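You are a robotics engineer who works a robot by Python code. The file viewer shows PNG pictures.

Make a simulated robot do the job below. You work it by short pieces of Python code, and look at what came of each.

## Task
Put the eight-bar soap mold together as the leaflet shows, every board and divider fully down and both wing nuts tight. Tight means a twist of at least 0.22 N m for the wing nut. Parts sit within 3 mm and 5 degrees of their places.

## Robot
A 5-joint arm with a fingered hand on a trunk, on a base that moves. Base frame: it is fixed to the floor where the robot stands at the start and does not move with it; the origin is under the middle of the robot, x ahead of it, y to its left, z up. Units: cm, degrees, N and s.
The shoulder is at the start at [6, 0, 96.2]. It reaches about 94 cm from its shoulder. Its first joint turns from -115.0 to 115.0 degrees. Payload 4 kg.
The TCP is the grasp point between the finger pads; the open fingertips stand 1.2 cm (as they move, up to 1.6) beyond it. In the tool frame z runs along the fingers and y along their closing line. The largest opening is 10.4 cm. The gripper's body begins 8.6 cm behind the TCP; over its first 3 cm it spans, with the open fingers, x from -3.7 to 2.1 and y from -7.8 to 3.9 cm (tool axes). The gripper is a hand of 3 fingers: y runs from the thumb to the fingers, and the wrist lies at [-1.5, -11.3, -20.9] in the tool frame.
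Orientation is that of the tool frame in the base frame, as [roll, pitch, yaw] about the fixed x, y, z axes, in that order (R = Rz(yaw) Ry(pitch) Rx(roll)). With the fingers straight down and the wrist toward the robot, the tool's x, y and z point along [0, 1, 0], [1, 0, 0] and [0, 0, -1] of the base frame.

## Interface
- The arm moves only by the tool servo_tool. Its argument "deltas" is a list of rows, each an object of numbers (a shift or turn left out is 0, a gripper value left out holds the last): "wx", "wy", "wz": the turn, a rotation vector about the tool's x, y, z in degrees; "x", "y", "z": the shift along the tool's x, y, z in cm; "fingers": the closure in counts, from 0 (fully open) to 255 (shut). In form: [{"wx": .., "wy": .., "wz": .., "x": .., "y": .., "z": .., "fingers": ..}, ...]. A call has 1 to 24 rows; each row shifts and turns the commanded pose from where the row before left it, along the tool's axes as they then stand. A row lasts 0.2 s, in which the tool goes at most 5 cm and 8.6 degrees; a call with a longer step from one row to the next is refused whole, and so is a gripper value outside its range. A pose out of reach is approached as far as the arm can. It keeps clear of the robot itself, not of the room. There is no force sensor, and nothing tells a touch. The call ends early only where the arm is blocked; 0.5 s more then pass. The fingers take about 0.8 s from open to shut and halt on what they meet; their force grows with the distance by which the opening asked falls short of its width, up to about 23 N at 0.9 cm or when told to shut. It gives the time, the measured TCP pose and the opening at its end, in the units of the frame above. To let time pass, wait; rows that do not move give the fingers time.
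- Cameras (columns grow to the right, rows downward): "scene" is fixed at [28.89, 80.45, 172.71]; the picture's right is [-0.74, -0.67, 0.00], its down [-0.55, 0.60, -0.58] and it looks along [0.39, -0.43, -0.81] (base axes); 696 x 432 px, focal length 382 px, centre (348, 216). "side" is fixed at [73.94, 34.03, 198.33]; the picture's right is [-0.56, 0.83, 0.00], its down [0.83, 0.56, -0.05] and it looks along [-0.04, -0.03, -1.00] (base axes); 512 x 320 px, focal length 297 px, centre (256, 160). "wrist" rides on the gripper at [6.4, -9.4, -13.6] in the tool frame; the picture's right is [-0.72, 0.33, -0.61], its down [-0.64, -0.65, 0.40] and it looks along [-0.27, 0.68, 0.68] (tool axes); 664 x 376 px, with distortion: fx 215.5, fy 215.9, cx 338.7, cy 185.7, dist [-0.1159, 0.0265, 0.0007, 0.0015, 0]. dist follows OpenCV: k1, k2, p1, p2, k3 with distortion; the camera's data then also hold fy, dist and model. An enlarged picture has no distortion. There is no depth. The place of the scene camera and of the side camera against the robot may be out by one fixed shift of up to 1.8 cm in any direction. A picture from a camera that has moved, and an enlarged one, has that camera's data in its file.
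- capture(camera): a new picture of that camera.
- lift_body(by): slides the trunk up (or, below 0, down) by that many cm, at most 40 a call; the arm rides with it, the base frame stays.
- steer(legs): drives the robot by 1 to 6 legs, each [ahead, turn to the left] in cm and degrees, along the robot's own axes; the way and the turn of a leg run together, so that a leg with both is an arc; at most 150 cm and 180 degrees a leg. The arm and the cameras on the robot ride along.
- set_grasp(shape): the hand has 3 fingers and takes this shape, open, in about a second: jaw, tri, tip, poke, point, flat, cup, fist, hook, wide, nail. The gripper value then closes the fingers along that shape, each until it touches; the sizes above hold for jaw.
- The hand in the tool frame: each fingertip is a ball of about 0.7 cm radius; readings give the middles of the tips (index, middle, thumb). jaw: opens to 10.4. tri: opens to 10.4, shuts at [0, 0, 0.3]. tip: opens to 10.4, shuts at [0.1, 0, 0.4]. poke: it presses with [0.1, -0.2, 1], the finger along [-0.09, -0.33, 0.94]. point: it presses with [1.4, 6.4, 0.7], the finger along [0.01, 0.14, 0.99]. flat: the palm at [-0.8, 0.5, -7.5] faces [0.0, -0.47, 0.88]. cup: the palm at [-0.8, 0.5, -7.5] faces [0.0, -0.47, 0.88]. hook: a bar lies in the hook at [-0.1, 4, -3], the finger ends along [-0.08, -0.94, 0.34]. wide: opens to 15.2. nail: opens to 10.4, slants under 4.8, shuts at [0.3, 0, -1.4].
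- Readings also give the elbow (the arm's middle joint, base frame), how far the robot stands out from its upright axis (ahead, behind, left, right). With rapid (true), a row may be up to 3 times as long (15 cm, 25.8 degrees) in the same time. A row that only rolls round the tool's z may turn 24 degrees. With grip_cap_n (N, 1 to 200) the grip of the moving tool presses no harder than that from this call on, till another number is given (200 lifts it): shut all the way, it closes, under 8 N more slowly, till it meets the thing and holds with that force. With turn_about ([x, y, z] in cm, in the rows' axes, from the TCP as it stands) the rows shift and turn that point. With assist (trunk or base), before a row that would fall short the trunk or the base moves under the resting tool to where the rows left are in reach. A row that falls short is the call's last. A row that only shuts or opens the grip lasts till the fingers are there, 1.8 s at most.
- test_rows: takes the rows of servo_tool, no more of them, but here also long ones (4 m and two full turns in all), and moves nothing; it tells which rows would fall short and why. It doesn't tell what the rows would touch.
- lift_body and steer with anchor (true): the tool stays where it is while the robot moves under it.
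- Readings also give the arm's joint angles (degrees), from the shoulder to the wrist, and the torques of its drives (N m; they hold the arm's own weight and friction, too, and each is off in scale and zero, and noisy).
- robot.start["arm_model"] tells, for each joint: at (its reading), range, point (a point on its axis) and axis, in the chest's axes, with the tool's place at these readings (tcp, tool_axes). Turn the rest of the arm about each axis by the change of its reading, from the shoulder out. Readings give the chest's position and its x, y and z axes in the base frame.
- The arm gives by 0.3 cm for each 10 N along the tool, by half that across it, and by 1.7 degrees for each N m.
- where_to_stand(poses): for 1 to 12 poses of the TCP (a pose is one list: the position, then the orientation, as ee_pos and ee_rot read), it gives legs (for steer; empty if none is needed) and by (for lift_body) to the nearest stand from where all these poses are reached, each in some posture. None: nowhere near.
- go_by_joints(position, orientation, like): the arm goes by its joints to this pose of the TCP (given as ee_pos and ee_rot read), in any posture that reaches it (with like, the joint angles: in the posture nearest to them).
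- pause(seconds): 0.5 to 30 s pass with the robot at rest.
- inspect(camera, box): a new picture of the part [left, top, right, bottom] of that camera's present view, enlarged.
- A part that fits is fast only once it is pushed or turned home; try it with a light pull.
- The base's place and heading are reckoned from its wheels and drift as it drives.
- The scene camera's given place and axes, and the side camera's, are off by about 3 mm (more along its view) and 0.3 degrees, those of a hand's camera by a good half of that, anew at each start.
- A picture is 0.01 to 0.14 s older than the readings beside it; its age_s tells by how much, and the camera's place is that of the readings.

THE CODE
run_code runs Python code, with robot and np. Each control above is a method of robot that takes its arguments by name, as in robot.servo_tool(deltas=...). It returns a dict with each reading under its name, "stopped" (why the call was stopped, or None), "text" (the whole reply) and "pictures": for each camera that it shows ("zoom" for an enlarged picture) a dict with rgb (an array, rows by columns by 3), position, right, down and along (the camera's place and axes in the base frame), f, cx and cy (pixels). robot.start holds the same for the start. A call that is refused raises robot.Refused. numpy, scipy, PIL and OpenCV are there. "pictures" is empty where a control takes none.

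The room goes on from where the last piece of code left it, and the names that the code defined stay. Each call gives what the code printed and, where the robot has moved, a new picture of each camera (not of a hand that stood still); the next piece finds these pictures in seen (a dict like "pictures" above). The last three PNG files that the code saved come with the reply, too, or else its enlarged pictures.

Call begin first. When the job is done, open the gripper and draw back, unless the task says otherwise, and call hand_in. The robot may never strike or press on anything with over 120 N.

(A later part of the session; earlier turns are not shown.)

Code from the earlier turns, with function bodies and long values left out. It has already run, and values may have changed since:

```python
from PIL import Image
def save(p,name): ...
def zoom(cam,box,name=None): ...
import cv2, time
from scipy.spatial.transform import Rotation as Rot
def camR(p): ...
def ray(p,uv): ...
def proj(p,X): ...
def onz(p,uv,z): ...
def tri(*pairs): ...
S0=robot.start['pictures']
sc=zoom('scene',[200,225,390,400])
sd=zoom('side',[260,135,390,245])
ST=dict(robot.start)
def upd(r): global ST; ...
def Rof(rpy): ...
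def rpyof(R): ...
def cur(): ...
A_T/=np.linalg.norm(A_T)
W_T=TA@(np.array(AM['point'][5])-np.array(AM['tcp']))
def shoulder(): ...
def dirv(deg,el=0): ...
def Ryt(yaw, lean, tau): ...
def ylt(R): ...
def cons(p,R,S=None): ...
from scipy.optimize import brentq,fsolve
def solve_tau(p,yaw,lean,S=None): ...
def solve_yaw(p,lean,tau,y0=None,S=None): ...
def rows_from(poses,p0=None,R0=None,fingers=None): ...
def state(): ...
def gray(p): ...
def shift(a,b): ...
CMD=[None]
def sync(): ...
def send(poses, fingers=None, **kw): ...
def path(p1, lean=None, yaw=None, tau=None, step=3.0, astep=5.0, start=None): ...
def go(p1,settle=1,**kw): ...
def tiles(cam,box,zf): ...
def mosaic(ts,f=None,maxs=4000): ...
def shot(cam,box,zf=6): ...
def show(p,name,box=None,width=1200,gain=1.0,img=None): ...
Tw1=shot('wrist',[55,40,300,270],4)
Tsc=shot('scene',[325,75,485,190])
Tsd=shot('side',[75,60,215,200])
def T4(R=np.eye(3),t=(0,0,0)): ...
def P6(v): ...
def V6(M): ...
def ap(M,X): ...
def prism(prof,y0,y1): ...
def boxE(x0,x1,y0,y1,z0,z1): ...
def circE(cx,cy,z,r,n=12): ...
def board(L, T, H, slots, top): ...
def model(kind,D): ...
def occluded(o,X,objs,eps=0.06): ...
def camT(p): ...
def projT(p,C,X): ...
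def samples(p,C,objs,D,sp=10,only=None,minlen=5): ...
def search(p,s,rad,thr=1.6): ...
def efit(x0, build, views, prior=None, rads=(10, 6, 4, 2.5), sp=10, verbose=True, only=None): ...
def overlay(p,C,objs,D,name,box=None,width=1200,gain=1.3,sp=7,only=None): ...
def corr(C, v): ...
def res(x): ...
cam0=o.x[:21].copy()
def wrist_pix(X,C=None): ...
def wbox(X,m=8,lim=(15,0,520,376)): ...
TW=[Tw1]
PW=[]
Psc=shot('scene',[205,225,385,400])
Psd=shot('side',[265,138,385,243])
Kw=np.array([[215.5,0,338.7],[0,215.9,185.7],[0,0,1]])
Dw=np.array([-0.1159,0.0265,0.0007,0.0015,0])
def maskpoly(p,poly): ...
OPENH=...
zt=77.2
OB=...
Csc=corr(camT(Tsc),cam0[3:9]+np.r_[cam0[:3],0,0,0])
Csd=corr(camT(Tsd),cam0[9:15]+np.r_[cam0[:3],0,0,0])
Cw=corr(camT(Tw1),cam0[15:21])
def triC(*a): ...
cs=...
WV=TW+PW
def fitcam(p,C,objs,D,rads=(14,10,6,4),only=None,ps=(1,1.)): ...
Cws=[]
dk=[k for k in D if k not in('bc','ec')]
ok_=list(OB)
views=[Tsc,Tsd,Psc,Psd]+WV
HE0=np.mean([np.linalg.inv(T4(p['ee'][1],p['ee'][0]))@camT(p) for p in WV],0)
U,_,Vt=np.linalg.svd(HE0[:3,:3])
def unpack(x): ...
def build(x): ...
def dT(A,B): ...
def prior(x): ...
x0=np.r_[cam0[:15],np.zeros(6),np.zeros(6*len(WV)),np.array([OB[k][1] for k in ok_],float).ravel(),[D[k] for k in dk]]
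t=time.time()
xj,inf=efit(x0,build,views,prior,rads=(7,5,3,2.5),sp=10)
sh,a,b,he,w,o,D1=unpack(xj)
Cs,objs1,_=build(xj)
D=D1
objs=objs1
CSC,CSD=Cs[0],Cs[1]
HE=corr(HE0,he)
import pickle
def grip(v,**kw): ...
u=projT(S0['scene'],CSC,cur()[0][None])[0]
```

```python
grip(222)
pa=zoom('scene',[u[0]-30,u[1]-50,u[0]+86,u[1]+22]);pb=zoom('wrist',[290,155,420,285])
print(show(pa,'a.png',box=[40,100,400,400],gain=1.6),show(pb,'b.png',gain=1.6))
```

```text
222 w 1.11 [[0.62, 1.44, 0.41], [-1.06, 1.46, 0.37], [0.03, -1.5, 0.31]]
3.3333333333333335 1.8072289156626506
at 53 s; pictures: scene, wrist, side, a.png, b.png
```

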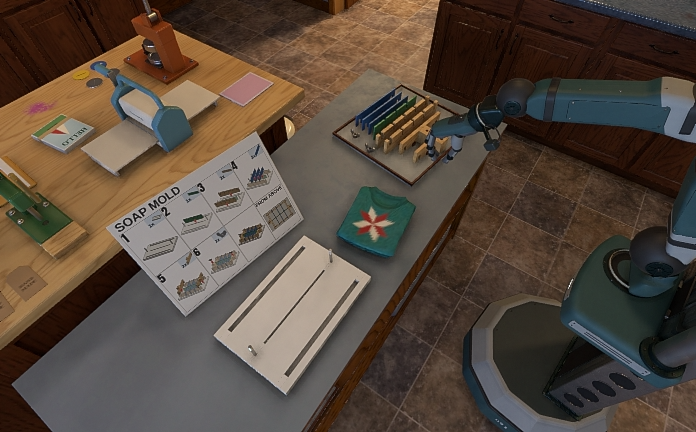

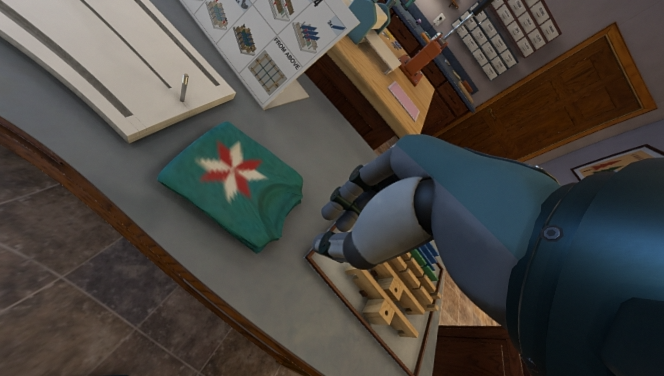

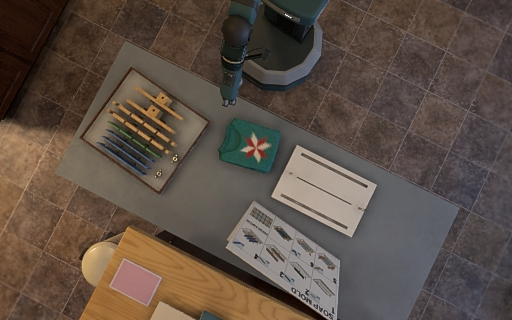

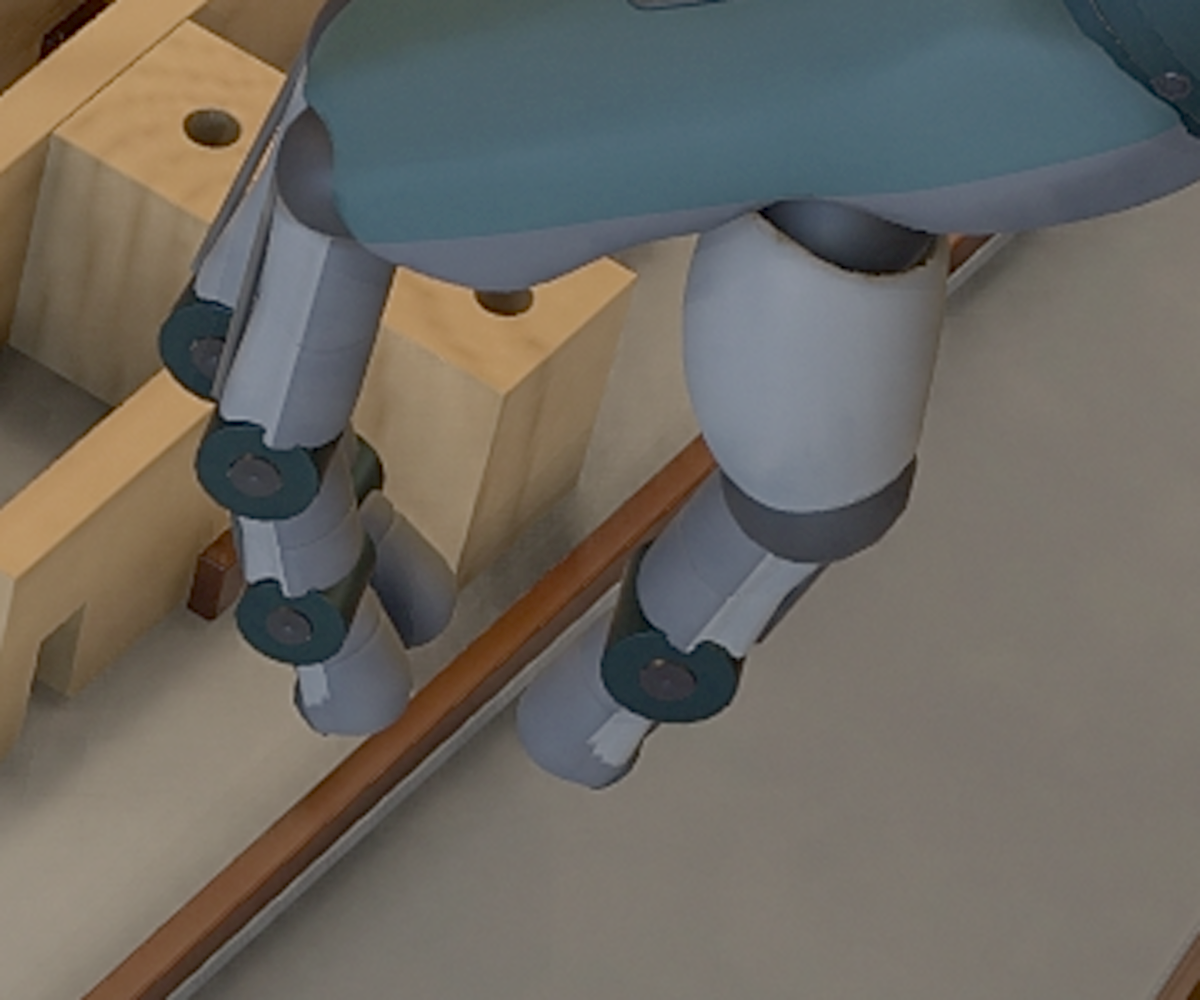

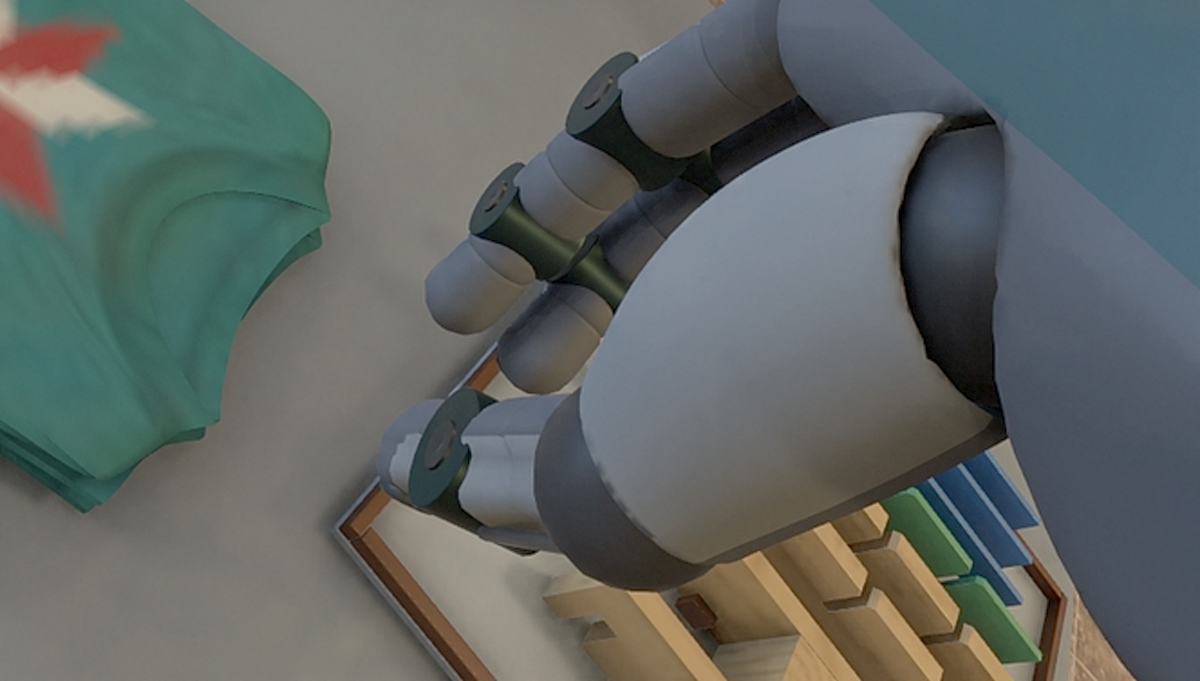

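```python
Tt=T4(CMD[0][1],CMD[0][0]);Cw=Tt@HE;Ti=np.linalg.inv(Tt)
for n,a,b in [('th cap',(668,680),(440,445)),('th tip',(578,722),(428,452)),('ix cap',(290,625),(497,194)),('ix cap2',(255,475),(600,90)),('ix tip',(355,682),(468,290)),('mid tip',(412,597),(540,350))]:
    X,e=triC((pa,CSC,np.array(a)/3.3333+[40,100]),(pb,Cw,np.array(b)/1.80723));print(n,ap(Ti,X[None])[0],e)
state()
def arc(az1,r1,z1,n=None):
    S=shoulder();p0,R0=CMD[0];d=p0-S;az0=np.degrees(np.arctan2(d[1],d[0]));r0=np.hypot(*d[:2]);z0=p0[2]
    y0,l0,t0=ylt(R0);n=n or int(max(1,np.ceil(max(abs(az1-az0)/6.5,np.hypot(np.radians(az1-az0)*max(r0,r1),np.hypot(r1-r0,z1-z0))/4.0))))
    out=[];y=y0
    for k in range(1,n+1):
        f=k/n;p=S+dirv(az0+(az1-az0)*f)*(r0+(r1-r0)*f);p[2]=z0+(z1-z0)*f
        y=solve_yaw(p,l0,t0,y+(az1-az0)/n);out.append((p,Ryt(y,l0,t0)))
    return send(out+[out[-1]])
arc(-85,45,105);state()
```

```text
th cap [ 0.945 -2.749 -2.089] [0.0898235452619842, 0.08982354526198366]
th tip [ 0.119 -1.757 -0.085] [0.109117592510764, 0.10911759251077412]
ix cap [ 1.488  1.839 -1.372] [0.07461739315318745, 0.07461739315318906]
ix cap2 [ 1.645  2.686 -3.673] [0.09069096027431066, 0.09069096027430334]
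ix tip [ 0.679  1.015 -0.044] [0.05912438575949266, 0.059124385759487495]
mid tip [-0.877  0.86  -0.232] [0.05895053015741396, 0.058950530157421833]
t 52.7 p [ 57.9   14.83 102.21] ylt [14.2 -0.4 -0. ] grip 1.11 q [-14.4, 6.5, 0.0, 99.6, 0.0, 37.2, 0.0] base [0.07, -0.3, 0.1] chestz 96.16
t 58.4 p [ 10.03 -44.81 105.11] ylt [-86.9  -0.1  -0. ] grip 1.32 q [86.9, -9.2, 0.0, 112.1, 0.0, 40.2, -0.1] base [0.07, -0.3, 0.1] chestz 96.16
at 58 s; pictures: scene, wrist, side
```

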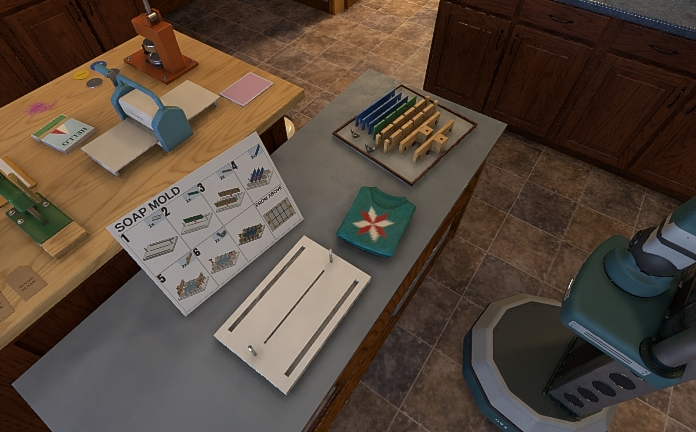

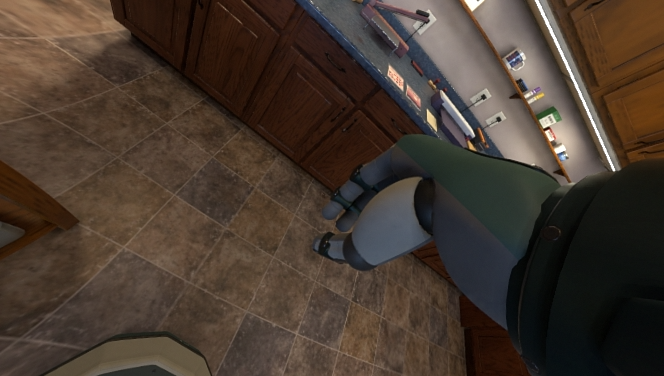

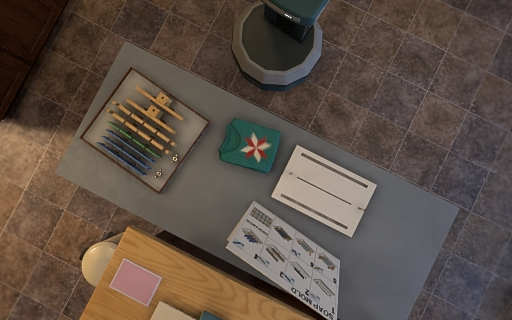

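```python
O=[np.eye(4)]   # world <- odometry
def chestT():
    A=np.array(ST['chest axes']).T;h=np.arctan2(A[1,0],A[0,0]);return T4(Rof([0,0,np.degrees(h)]),ST['chest position'])
def ride(f):
    A=chestT();r=upd(f());M=chestT()@np.linalg.inv(A);p,R=CMD[0];CMD[0]=(ap(M,p[None])[0],M[:3,:3]@R);return r
def steer(legs): 
    r=ride(lambda:robot.steer(legs=[[float(a),float(b)] for a,b in legs]));return r
def basew():
    M=O[0]@chestT();return np.r_[M[:2,3],np.degrees(np.arctan2(M[1,0],M[0,0]))]
def wrap(a): return (a+180)%360-180
def legs_to(x,y,h,back=None):
    b=basew();d=np.array([x,y])-b[:2];a=np.degrees(np.arctan2(d[1],d[0]));n=np.linalg.norm(d)
    if back is None: back=abs(wrap(a-b[2]))+abs(wrap(h-a))>abs(wrap(a+180-b[2]))+abs(wrap(h-a-180))
    if back:a+=180;n=-n
    return [l for l in [[0,wrap(a-b[2])],[n,0],[0,wrap(h-a)]] if abs(l[0])+abs(l[1])>0.05]
def stand_for(pw,Rw,dist,head):
    # base place (world) so that the world pose is exactly reachable, wrist dist cm from the shoulder
    w=pw+Rw@W_T;a=(Rw@A_T)[:2];a/=np.linalg.norm(a);S=w[:2]-dist*a;return np.r_[S-6*dirv(head)[:2],head]
def grasp_pose(k,xo,depth,tau,flip=False):
    kind,M=objs[k];H=D[{'green':'gH','side':'sH','blue':'bH','end':'eH'}[kind]]
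    R=M[:3,:3]@Ryt(90 if flip else -90,0,tau);return ap(M,np.array([[xo,0,H-depth]]))[0]-R@[0,0,0.35],R
pg,Rg=grasp_pose('g',-1.7,1.2,0);print(pg,ylt(Rg))
b=stand_for(pg,Rg,59,97.27);print(b);L=legs_to(*b,back=True);print(L)
r=steer(L);print(r['text']);print(basew(),CMD[0][0],ylt(CMD[0][1]));state()
```

```text
[ 90.454 -14.221  81.909] [-0.793  0.015 -0.002]
[ 20.843 -20.704  97.27 ]
[[0, np.float64(135.1922376629273)], [np.float64(-29.32155456171328), 0], [0, np.float64(-37.92223766292733)]]
clock: 68.1
ee_pos: [64.5, -0.11, 105.07]
ee_rot: [-179.9, 0.1, 104.1]
grip_width: 1.32
shape: jaw
fingertips: [[0.62, 1.44, 0.41], [-1.06, 1.46, 0.37], [0.03, -1.5, 0.31]]
joint angles: [86.9, -9.2, 0.0, 112.1, 0.0, 40.2, -0.1]
joint torques: [-0.66, -7.58, 0.25, -11.19, 0.0, -0.7, 0.05]
elbow: [19.31, -13.14, 130.28]
trunk travel left (down, up): [-47.5, 51.5]
robot x, y, heading: [22.43, -17.98, 100.9]
stands out: [28.6, 28.6, 32.6, 50.2]
chest position: [22.47, -18.32, 96.25]
chest axes: [[-0.1892, 0.9819, 0.0], [-0.9819, -0.1892, 0.0001], [0.0001, 0.0, 1.0]]
[ 22.47  -18.32  100.907] [ 64.602  -0.097 105.09 ] [13.984  0.     0.   ]
t 68.1 p [ 64.5   -0.11 105.07] ylt [14.1 -0.1 -0.1] grip 1.32 q [86.9, -9.2, 0.0, 112.1, 0.0, 40.2, -0.1] base [22.43, -17.98, 100.9] chestz 96.25
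at 68 s; pictures: scene, wrist, side
```

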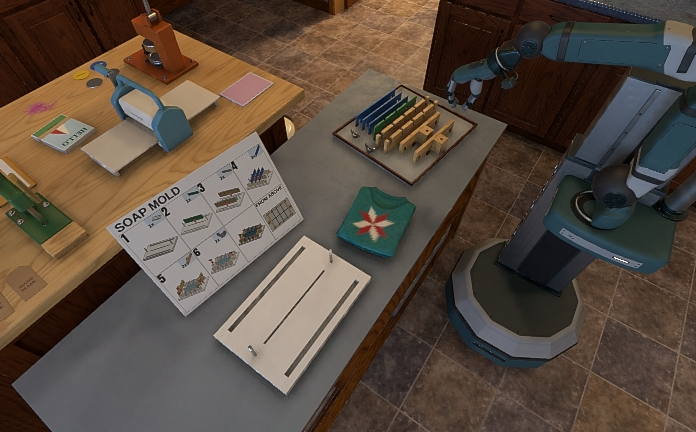

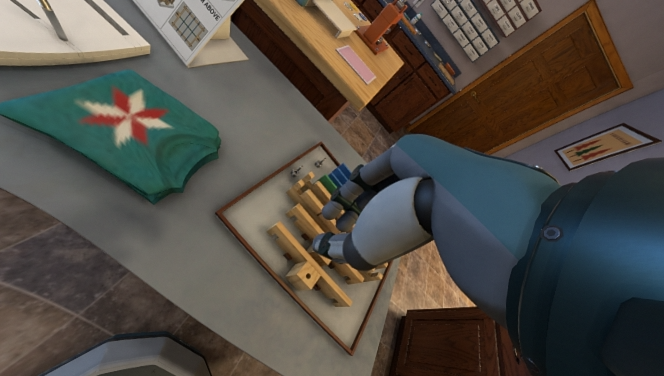

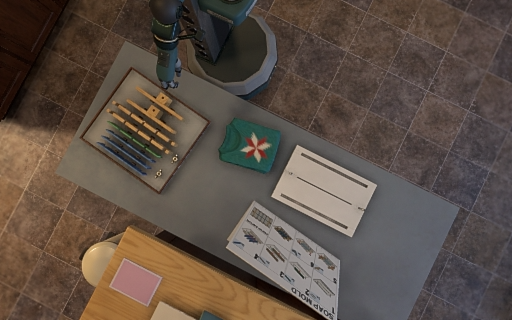

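```python
CLOSEDH=[(319,208),(332,188),(350,165),(395,143),(405,132),(470,146),(560,178),(620,160),(620,376),(525,376),(505,335),(465,300),(432,248),(375,270),(352,272),(325,262),(308,250),(316,232),(332,228)]
MIDH=[(322,200),(335,180),(350,163),(395,143),(405,132),(470,146),(560,178),(620,160),(620,376),(525,376),(505,335),(465,300),(432,248),(375,278),(345,282),(318,272),(303,255),(314,234),(332,226)]
def handpoly():
    w=ST['grip_width'];return CLOSEDH if w<1.9 else MIDH if w<4 else [(322,200),(335,168),(350,160)]+MIDH[3:14]+[(340,297),(300,318),(284,308),(288,270),(314,234),(332,226)]
def cmdT(): return T4(CMD[0][1],CMD[0][0])
def toolw(): return O[0]@cmdT()
def corners(k,ob=None):
    kind,M=(ob or objs)[k];E=model(kind,D)[0].reshape(-1,3);return ap(M,E)
def wshot(X,zf=3,m=10):
    p=shot('wrist',wbox(ap(np.linalg.inv(O[0]),np.array(X)),m),zf);maskpoly(p,handpoly());return p
def coarse(p,C,ob,only,cen,rng=(3,3,3),st=(0.3,0.3,0.5)):
    s=0.35*600/p['f'];im=cv2.resize(np.sqrt(p['rgb'].astype(np.float32)/255)*255,None,fx=s,fy=s,interpolation=cv2.INTER_AREA)
    gx=cv2.Sobel(im,-1,1,0)/8;gy=cv2.Sobel(im,-1,0,1)/8
    a,b,c=(gx*gx).mean(2),(gx*gy).mean(2),(gy*gy).mean(2);nn=a+c+9
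    v=cv2.erode(cv2.resize(p['valid'].astype(np.uint8),im.shape[1::-1]),np.ones((5,5),np.uint8))
    A=cv2.GaussianBlur((a-c)/nn*v,(0,0),1.2);B=cv2.GaussianBlur(2*b/nn*v,(0,0),1.2)
    X=[];tg=[]
    for k,q in samples(p,C,ob,D,16,only).items():
        kind,M=ob[k];E=model(kind,D)[0][q['I']];X.append(ap(M,E[:,0]+(E[:,1]-E[:,0])*q['T'][:,None]));tg.append(q['tg'])
    X=np.concatenate(X);tg=np.concatenate(tg);c2=tg[:,1]**2-tg[:,0]**2;s2=-2*tg[:,0]*tg[:,1]
    best=(-1e9,None);g=np.array([(x,y,0) for x in np.arange(-rng[0],rng[0]+.01,st[0]) for y in np.arange(-rng[1],rng[1]+.01,st[1])])
    for th in np.arange(-rng[2],rng[2]+.01,st[2]):
        R=Rof([0,0,th]);Y=((X-cen)@R.T+cen)[None]+g[:,None];u=(projT(p,C,Y.reshape(-1,3))*s).astype(int)
        ix=np.clip(u[:,0],0,A.shape[1]-1).reshape(len(g),-1);iy=np.clip(u[:,1],0,A.shape[0]-1).reshape(len(g),-1)
        sc_=(A[iy,ix]*c2+B[iy,ix]*s2).mean(1);j=sc_.argmax()
        if sc_[j]>best[0]:best=(sc_[j],T4(R,cen-R@cen+g[j]),(g[j],th))
    print('coarse',round(float(best[0]),3),best[2]);return np.linalg.inv(best[1])@C
def setO(Tm):
    Tc=cmdT();dy=ylt(Tm[:3,:3])[0]-ylt(Tc[:3,:3])[0];R=Rof([0,0,dy]);O[0]=T4(R,Tm[:3,3]-R@Tc[:3,3])
TRAYK=['tray','e1','e2','s1','s2','g','b1','b2','b3'];MOLDK=['plate']
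def locate(keys,big=True,zf=3,name='a.png',rng=(3,3,3)):
    ob={k:objs[k] for k in keys};X=np.concatenate([corners(k) for k in keys]);p=wshot(X,zf);C=toolw()@HE
    if big: C=coarse(p,C,ob,None,objs[keys[0]][1][:3,3],rng)
    C,x=fitcam(p,C,ob,D,rads=(10,6,4,2.5));Tm=C@np.linalg.inv(HE);old=toolw();setO(Tm)
    print('tool',Tm[:3,3],ylt(Tm[:3,:3]),'was',old[:3,3],ylt(old[:3,:3]),'base',basew())
    if name: overlay(p,C,ob,D,name,width=900)
    return p,C
def gow(pw,yaw=None,**kw):
    Oi=np.linalg.inv(O[0]);dy=np.degrees(np.arctan2(Oi[1,0],Oi[0,0]))
    return go(ap(Oi,np.array([pw],float))[0],yaw=None if yaw is None else yaw+dy,**kw)
gow([76,-16,97],tau=0,settle=2)
p,C=locate(TRAYK)
```

```text
coarse 0.562 (array([0.9, 3. , 0. ]), np.float64(2.0))
n 1587 med 0.13 in1px 0.93
tool [ 75.038 -18.846  96.835] [-7.429 -0.317  0.018] was [ 76. -16.  97.] [-5.316  0.     0.   ] base [ 21.469 -19.191  98.828]
at 70 s; pictures: scene, wrist, side, a.png
```

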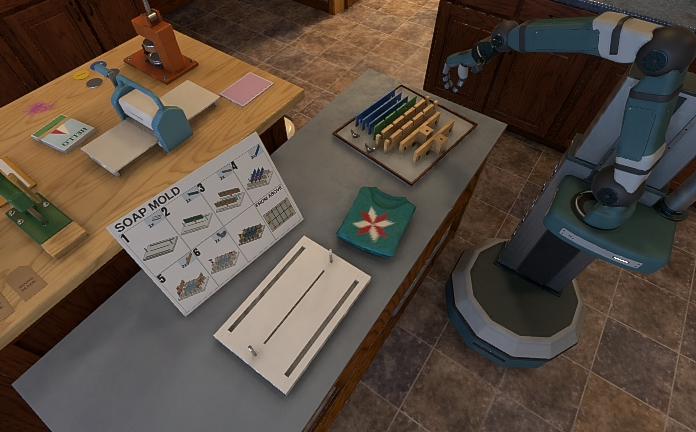

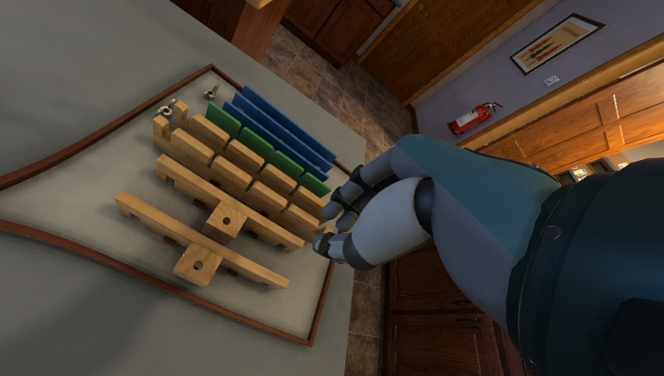

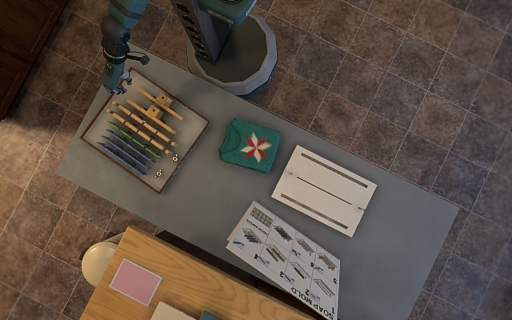

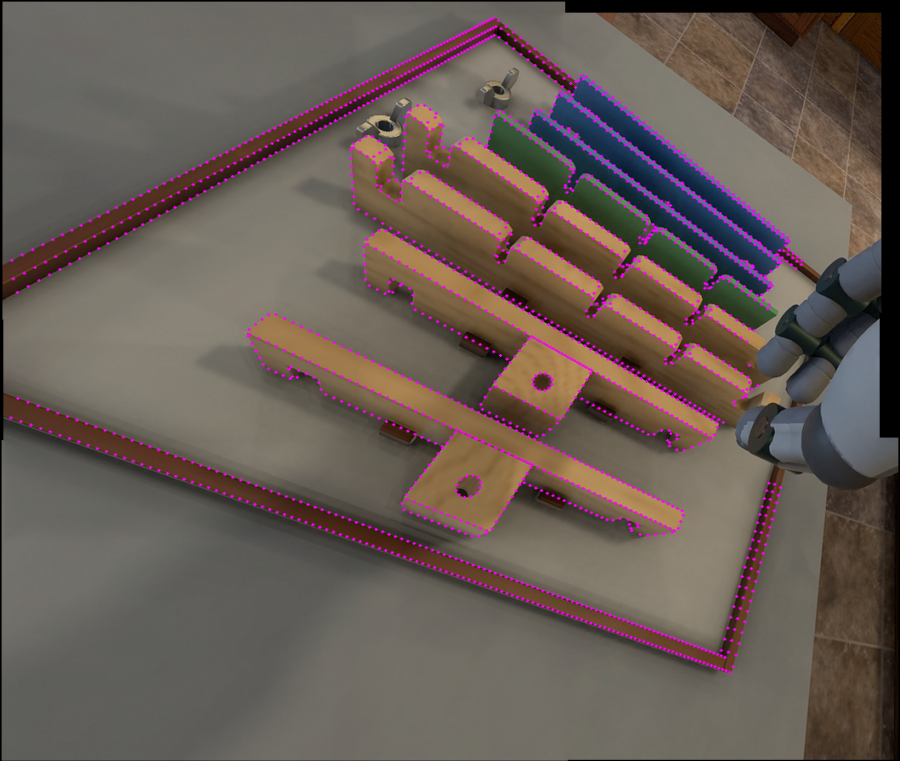

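```python
def need_leg(pw,Rw):
    b=basew();return brentq(lambda s:cons(pw,Rw,np.r_[b[:2]+(6+s)*dirv(b[2])[:2],0]),-25,25)
def tau_at(pw,Rw):
    b=basew();y,l,t=ylt(Rw);return solve_tau(pw,y,l,np.r_[b[:2]+6*dirv(b[2])[:2],0])
s=need_leg(pg,Rg);print(s,tau_at(pg,Rg))
steer([[s,0]]);print(basew())
gow(pg+[0,0,9],yaw=ylt(Rg)[0],lean=0.3);gow(pg+[0,0,4],yaw=ylt(Rg)[0],settle=2)
p,C=locate(TRAYK,rng=(1.5,1.5,1.5));print(need_leg(pg,Rg),tau_at(pg,Rg));state()
```

```text
-1.5179126931014835 -0.8714365382270568
[ 21.461 -20.762  98.839]
coarse 0.539 (array([0., 0., 0.]), np.float64(0.0))
n 2128 med 0.247 in1px 0.92
tool [ 90.353 -14.313  85.963] [-0.783 -0.111 -0.024] was [ 90.454 -14.221  85.909] [-0.793  0.3    0.012] base [ 21.354 -20.815  98.849]
0.13091660815572054 0.07299837954360806
t 74.0 p [ 91.18 -10.95  85.89] ylt [ 1.3 -0.2 -0. ] grip 1.32 q [99.7, 40.9, 0.0, 75.8, 0.0, 26.5, 0.0] base [22.61, -19.94, 101.0] chestz 96.21
at 74 s; pictures: scene, wrist, side, a.png
```

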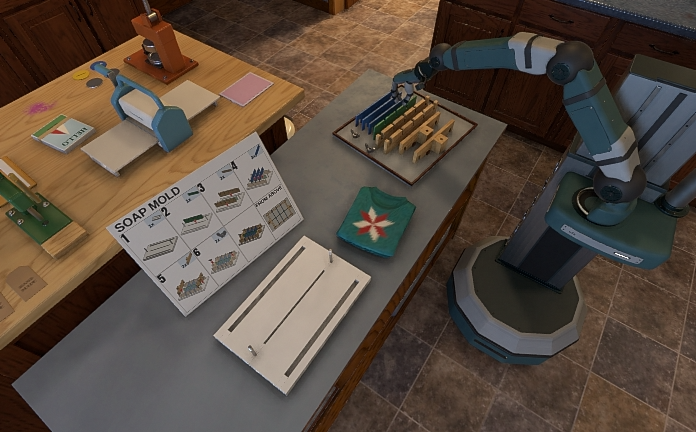

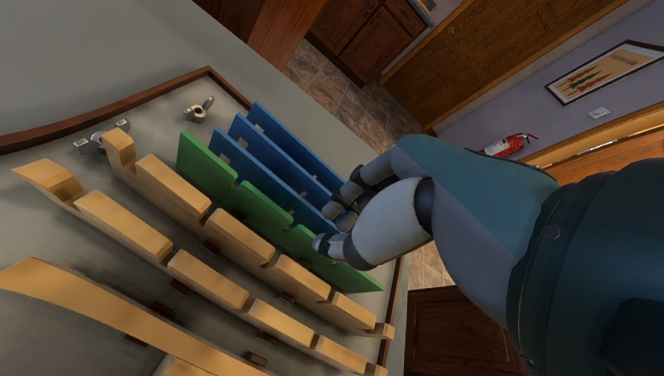

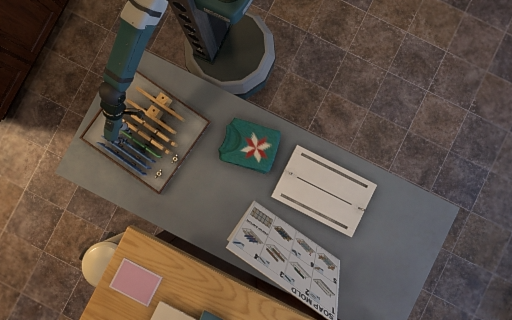

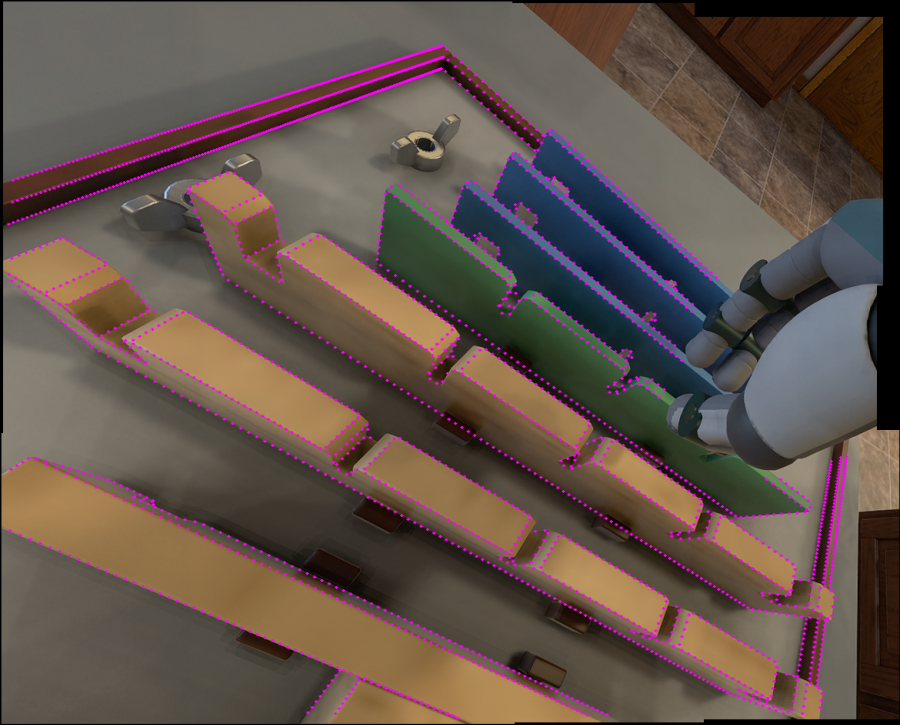

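```python
def tipsover(name,box=[290,165,400,275]):
    pb=zoom('wrist',box);im=(255*(pb['rgb']/255.)**(1/1.6)).astype(np.uint8);im=cv2.resize(im,None,fx=1.8,fy=1.8,interpolation=cv2.INTER_CUBIC)
    for t in ST['fingertips']:
        t=np.array(t);v=t-HE[:3,3];v/=np.linalg.norm(v);a=np.cross(v,[1,0,0]);a/=np.linalg.norm(a);b=np.cross(v,a)
        an=np.linspace(0,2*np.pi,40)[:,None]
        for u in projT(pb,HE,t+0.7*(a*np.cos(an)+b*np.sin(an)))*1.8: cv2.circle(im,(int(u[0]),int(u[1])),1,(255,0,255),-1)
    Image.fromarray(im).save(name);print(ST['fingertips']);return pb
pb=tipsover('a.png');grip(214);pb=tipsover('b.png')
```

```text
[[0.62, 1.44, 0.41], [-1.06, 1.46, 0.37], [0.03, -1.5, 0.31]]
214 w 1.65 [[0.61, 1.54, 0.47], [-1.06, 1.53, 0.43], [-0.01, -1.6, 0.32]]
[[0.61, 1.54, 0.47], [-1.06, 1.53, 0.43], [-0.01, -1.6, 0.32]]
at 75 s; pictures: scene, wrist, side, a.png, b.png
```

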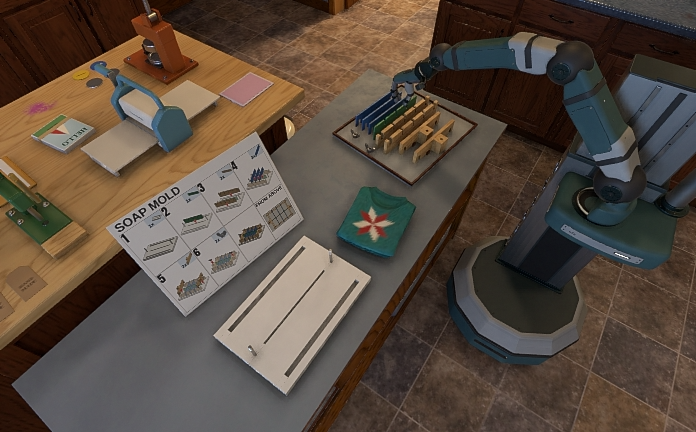

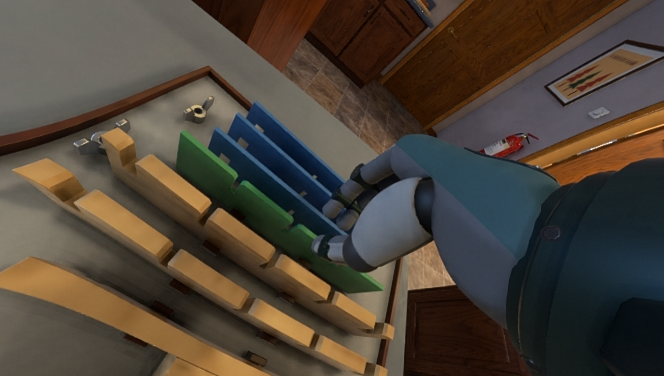

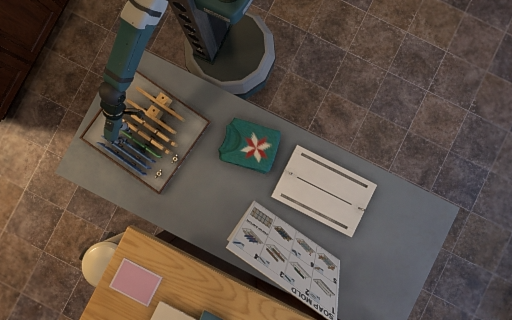

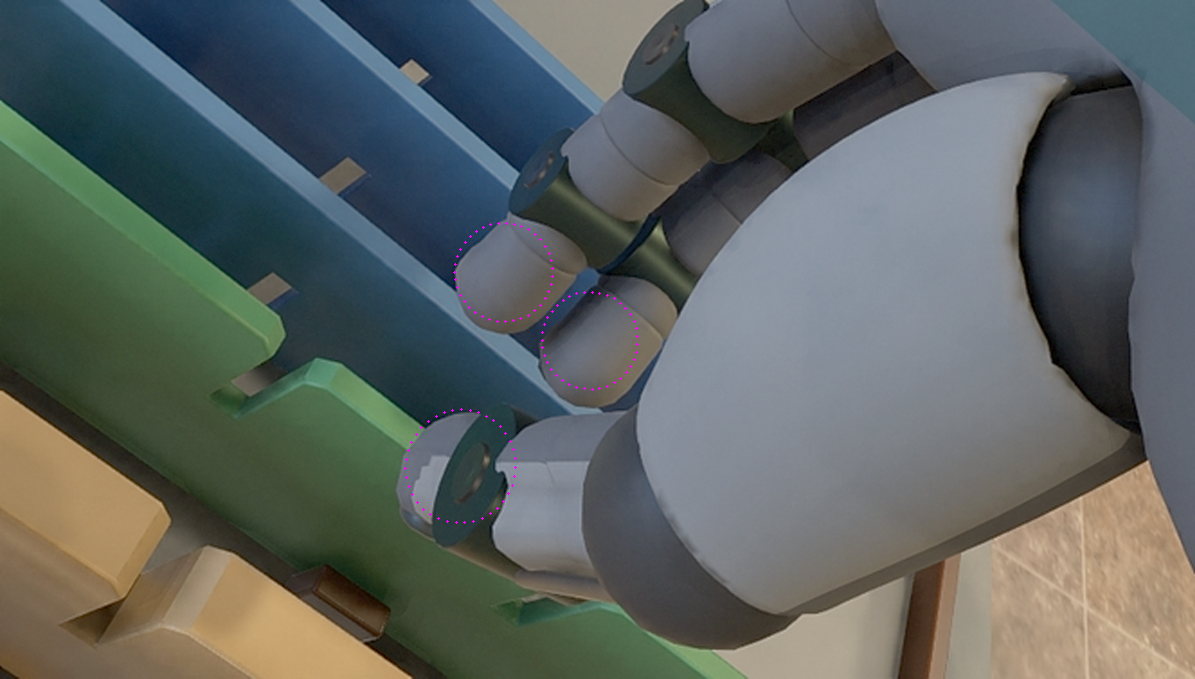

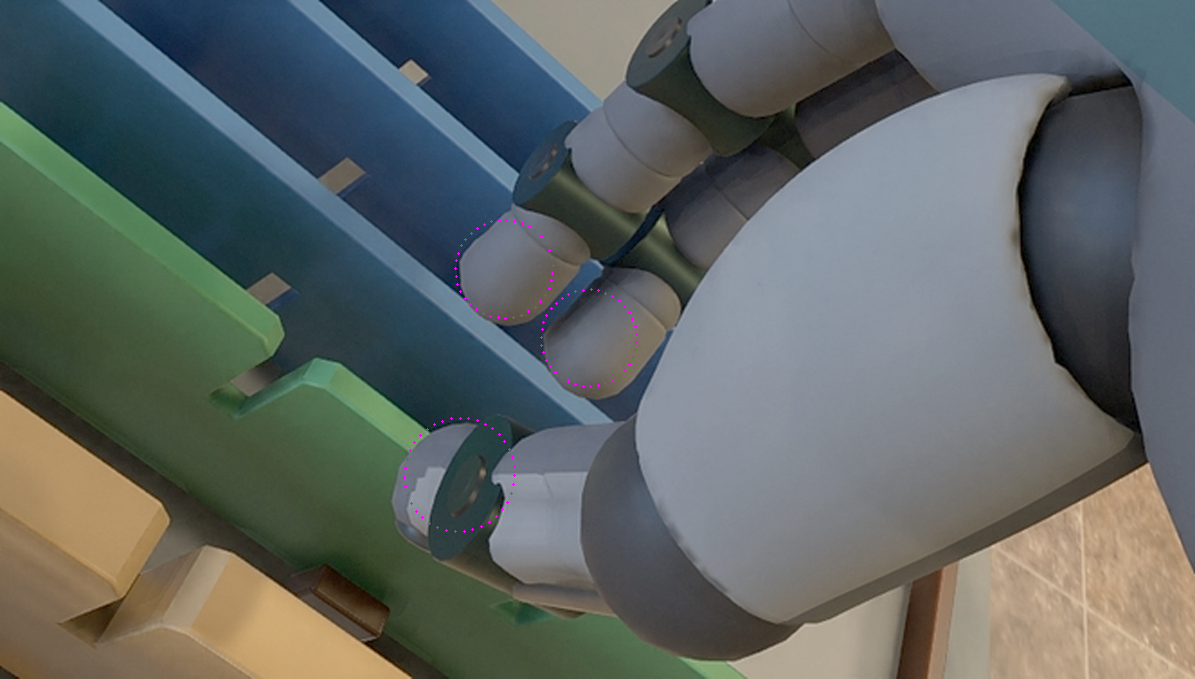

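```python
grip(222)
gow(pg+Rg[:,1]*0.06+[0,0,1.5],yaw=ylt(Rg)[0],lean=0.4,step=1.5);gow(pg+Rg[:,1]*0.06,yaw=ylt(Rg)[0],step=0.8,settle=2)
p,C=locate(TRAYK,big=False,name=None);print(pg);tipsover('a.png')
grip(255);state();tipsover('b.png')
def inhand(k,keys,M0=None,zf=4,name='c.png',rads=(10,6,4,2.5),C=None,p=None,free=(0.3,1.5)):
    # fits the camera against the fixed things and the held part k against the camera
    ob={q:objs[q] for q in keys if q!=k};kind=objs[k][0]
    if C is None: C=toolw()@HE
    M0=toolw()@HELD[0] if M0 is None else M0;ob[k]=(kind,M0)
    if p is None: p=wshot(np.concatenate([corners(q,ob) for q in ob]),zf)
    Ci=np.linalg.inv(C);cen=T4(t=[0,0,5])
    def bd(x):
        C2=corr(C,x[:6]);return [C2],dict(ob,**{k:(kind,C2@Ci@M0@cen@P6(x[6:])@np.linalg.inv(cen))}),D
    x,inf=efit(np.zeros(12),bd,[p],lambda x:x/np.repeat([1,1,*free],3),rads=rads,sp=8)
    (C2,),ob2,_=bd(x);Tm=C2@np.linalg.inv(HE);HELD[0]=np.linalg.inv(Tm)@ob2[k][1]
    if len(ob)>1:setO(Tm)
    print('tool',Tm[:3,3],ylt(Tm[:3,:3]),'held change',x[6:],'sd',inf['sd'][6:],inf['per'].get((0,k)))
    if name: overlay(p,C2,ob2,D,name,width=1000)
    LAST.update(p=p,C=C2,ob=ob2,Tm=Tm);return ob2[k][1],Tm
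HELD=[None];LAST={}
Mg,Tm=inhand('g',TRAYK,objs['g'][1]);print(V6(np.linalg.inv(objs['g'][1])@Mg),V6(HELD[0]))
```

```text
222 w 1.57 [[0.59, 1.09, 0.29], [-1.05, 1.27, 0.25], [0.01, -0.99, 0.12]]
n 2086 med 0.312 in1px 0.86
tool [ 90.676 -14.287  81.918] [-0.742 -0.057 -0.031] was [ 90.514 -14.222  81.909] [-0.793  0.4    0.079] base [ 21.522 -20.941  98.905]
[ 90.454 -14.221  81.909]
[[0.6, 1.31, 0.4], [-1.05, 1.42, 0.23], [0.0, -1.52, 0.3]]
255 w 0.02 [[0.67, 0.57, 0.52], [-1.01, 0.81, 0.51], [-0.03, -0.69, 0.34]]
t 78.4 p [ 91.47 -10.97  81.77] ylt [ 1.3 -0.3 -0. ] grip 0.02 q [99.7, 44.4, 0.0, 76.6, 0.0, 22.1, 0.0] base [22.61, -19.94, 101.0] chestz 96.21
[[0.67, 0.57, 0.52], [-1.01, 0.81, 0.51], [-0.03, -0.69, 0.34]]
n 3226 med 0.378 in1px 0.79
tool [ 90.683 -14.332  81.845] [-0.775 -0.108 -0.038] held change [ 0.039 -0.048  0.064  1.372 -0.036  0.023] sd [0.01  0.011 0.018 0.235 0.083 0.053] (288, 0.16)
[-0.012  0.107 -0.008  1.88   0.082 -0.01 ] [   1.799   -0.327    5.012 -178.243   -0.045    0.028]
at 79 s; pictures: scene, wrist, side, a.png, b.png, c.png
```

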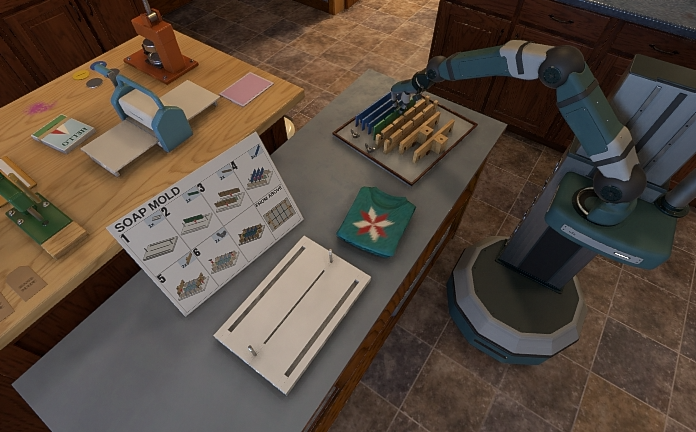

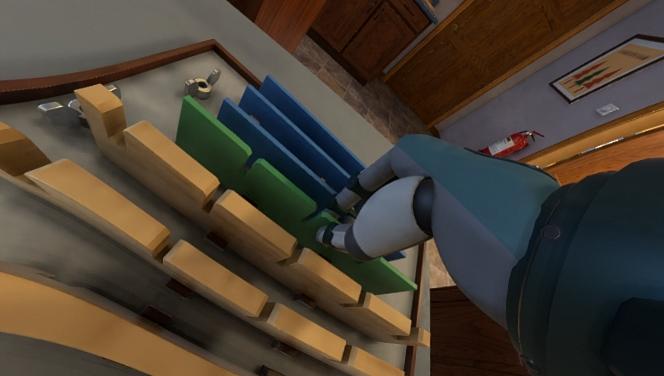

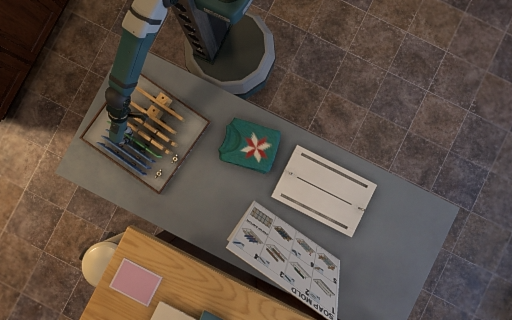

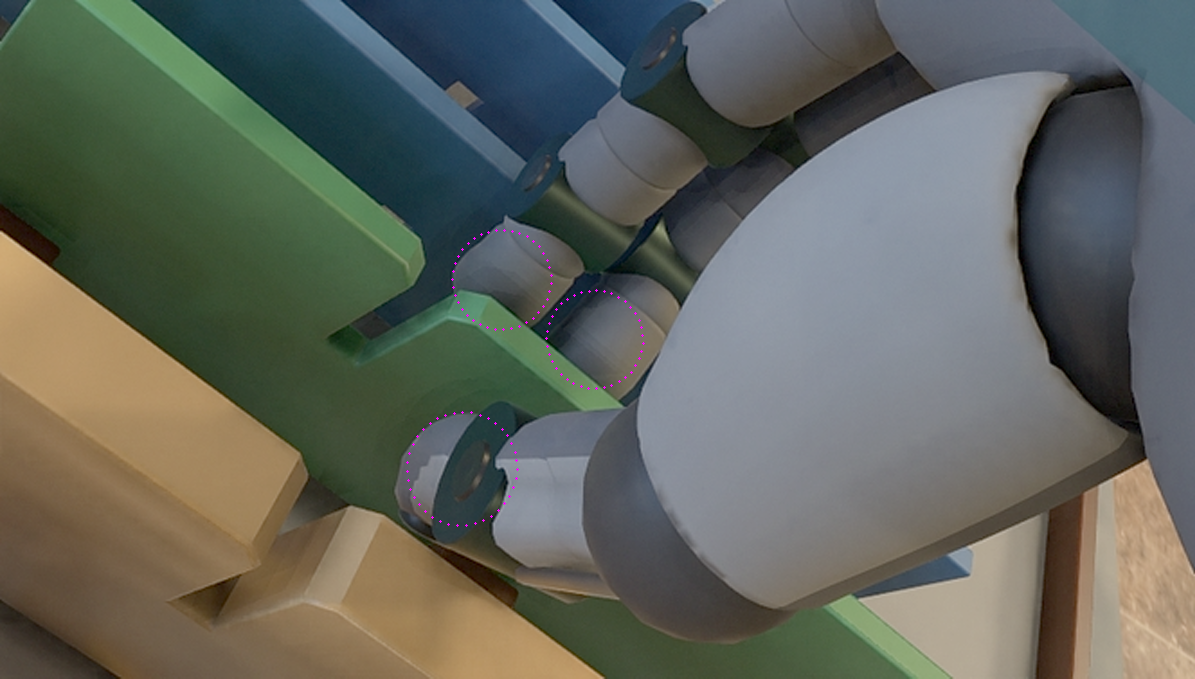

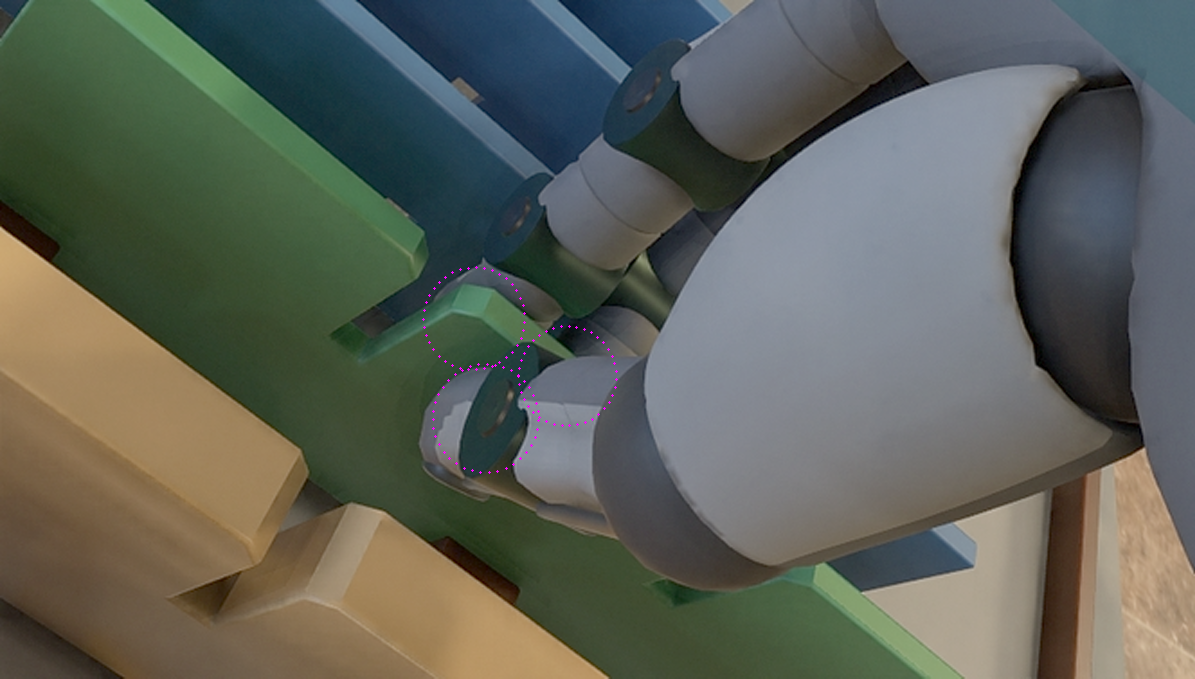

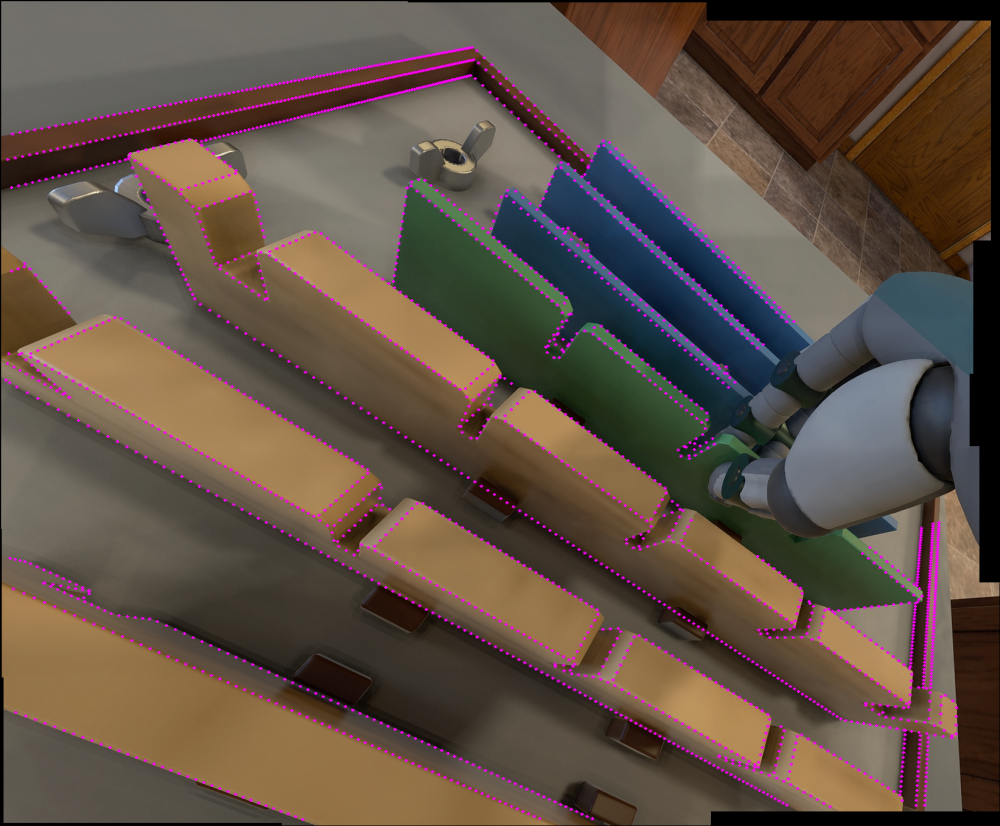

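```python
def upw(dz,step=0.8,settle=1):
    p,R=CMD[0];y,l,t=ylt(R);return go(p+[0,0,dz],yaw=y,step=step,settle=settle)
upw(2,0.5);upw(7,1.5,2);state()
TRAYK.remove('g')
Mg,Tm=inhand('g',TRAYK,rads=(16,10,6,4,2.5),free=(0.5,3));print(V6(Mg),V6(HELD[0]))
```

```text
t 81.8 p [ 91.47 -10.75  90.93] ylt [ 1.3 -0.2 -0. ] grip 0.02 q [99.6, 38.7, 0.0, 71.1, 0.0, 33.3, 0.1] base [22.61, -19.94, 101.0] chestz 96.21
n 2933 med 0.219 in1px 0.89
tool [ 90.733 -14.198  90.959] [-0.761 -0.061  0.016] held change [-0.002  0.022  0.015  0.973 -0.721  0.884] sd [0.009 0.01  0.014 0.088 0.076 0.048] (377, 0.14)
[ 90.319 -12.332  85.967   2.79   -0.719  90.071] [   1.859   -0.434    4.993 -177.27     0.703   -0.833]
at 82 s; pictures: scene, wrist, side, c.png
```

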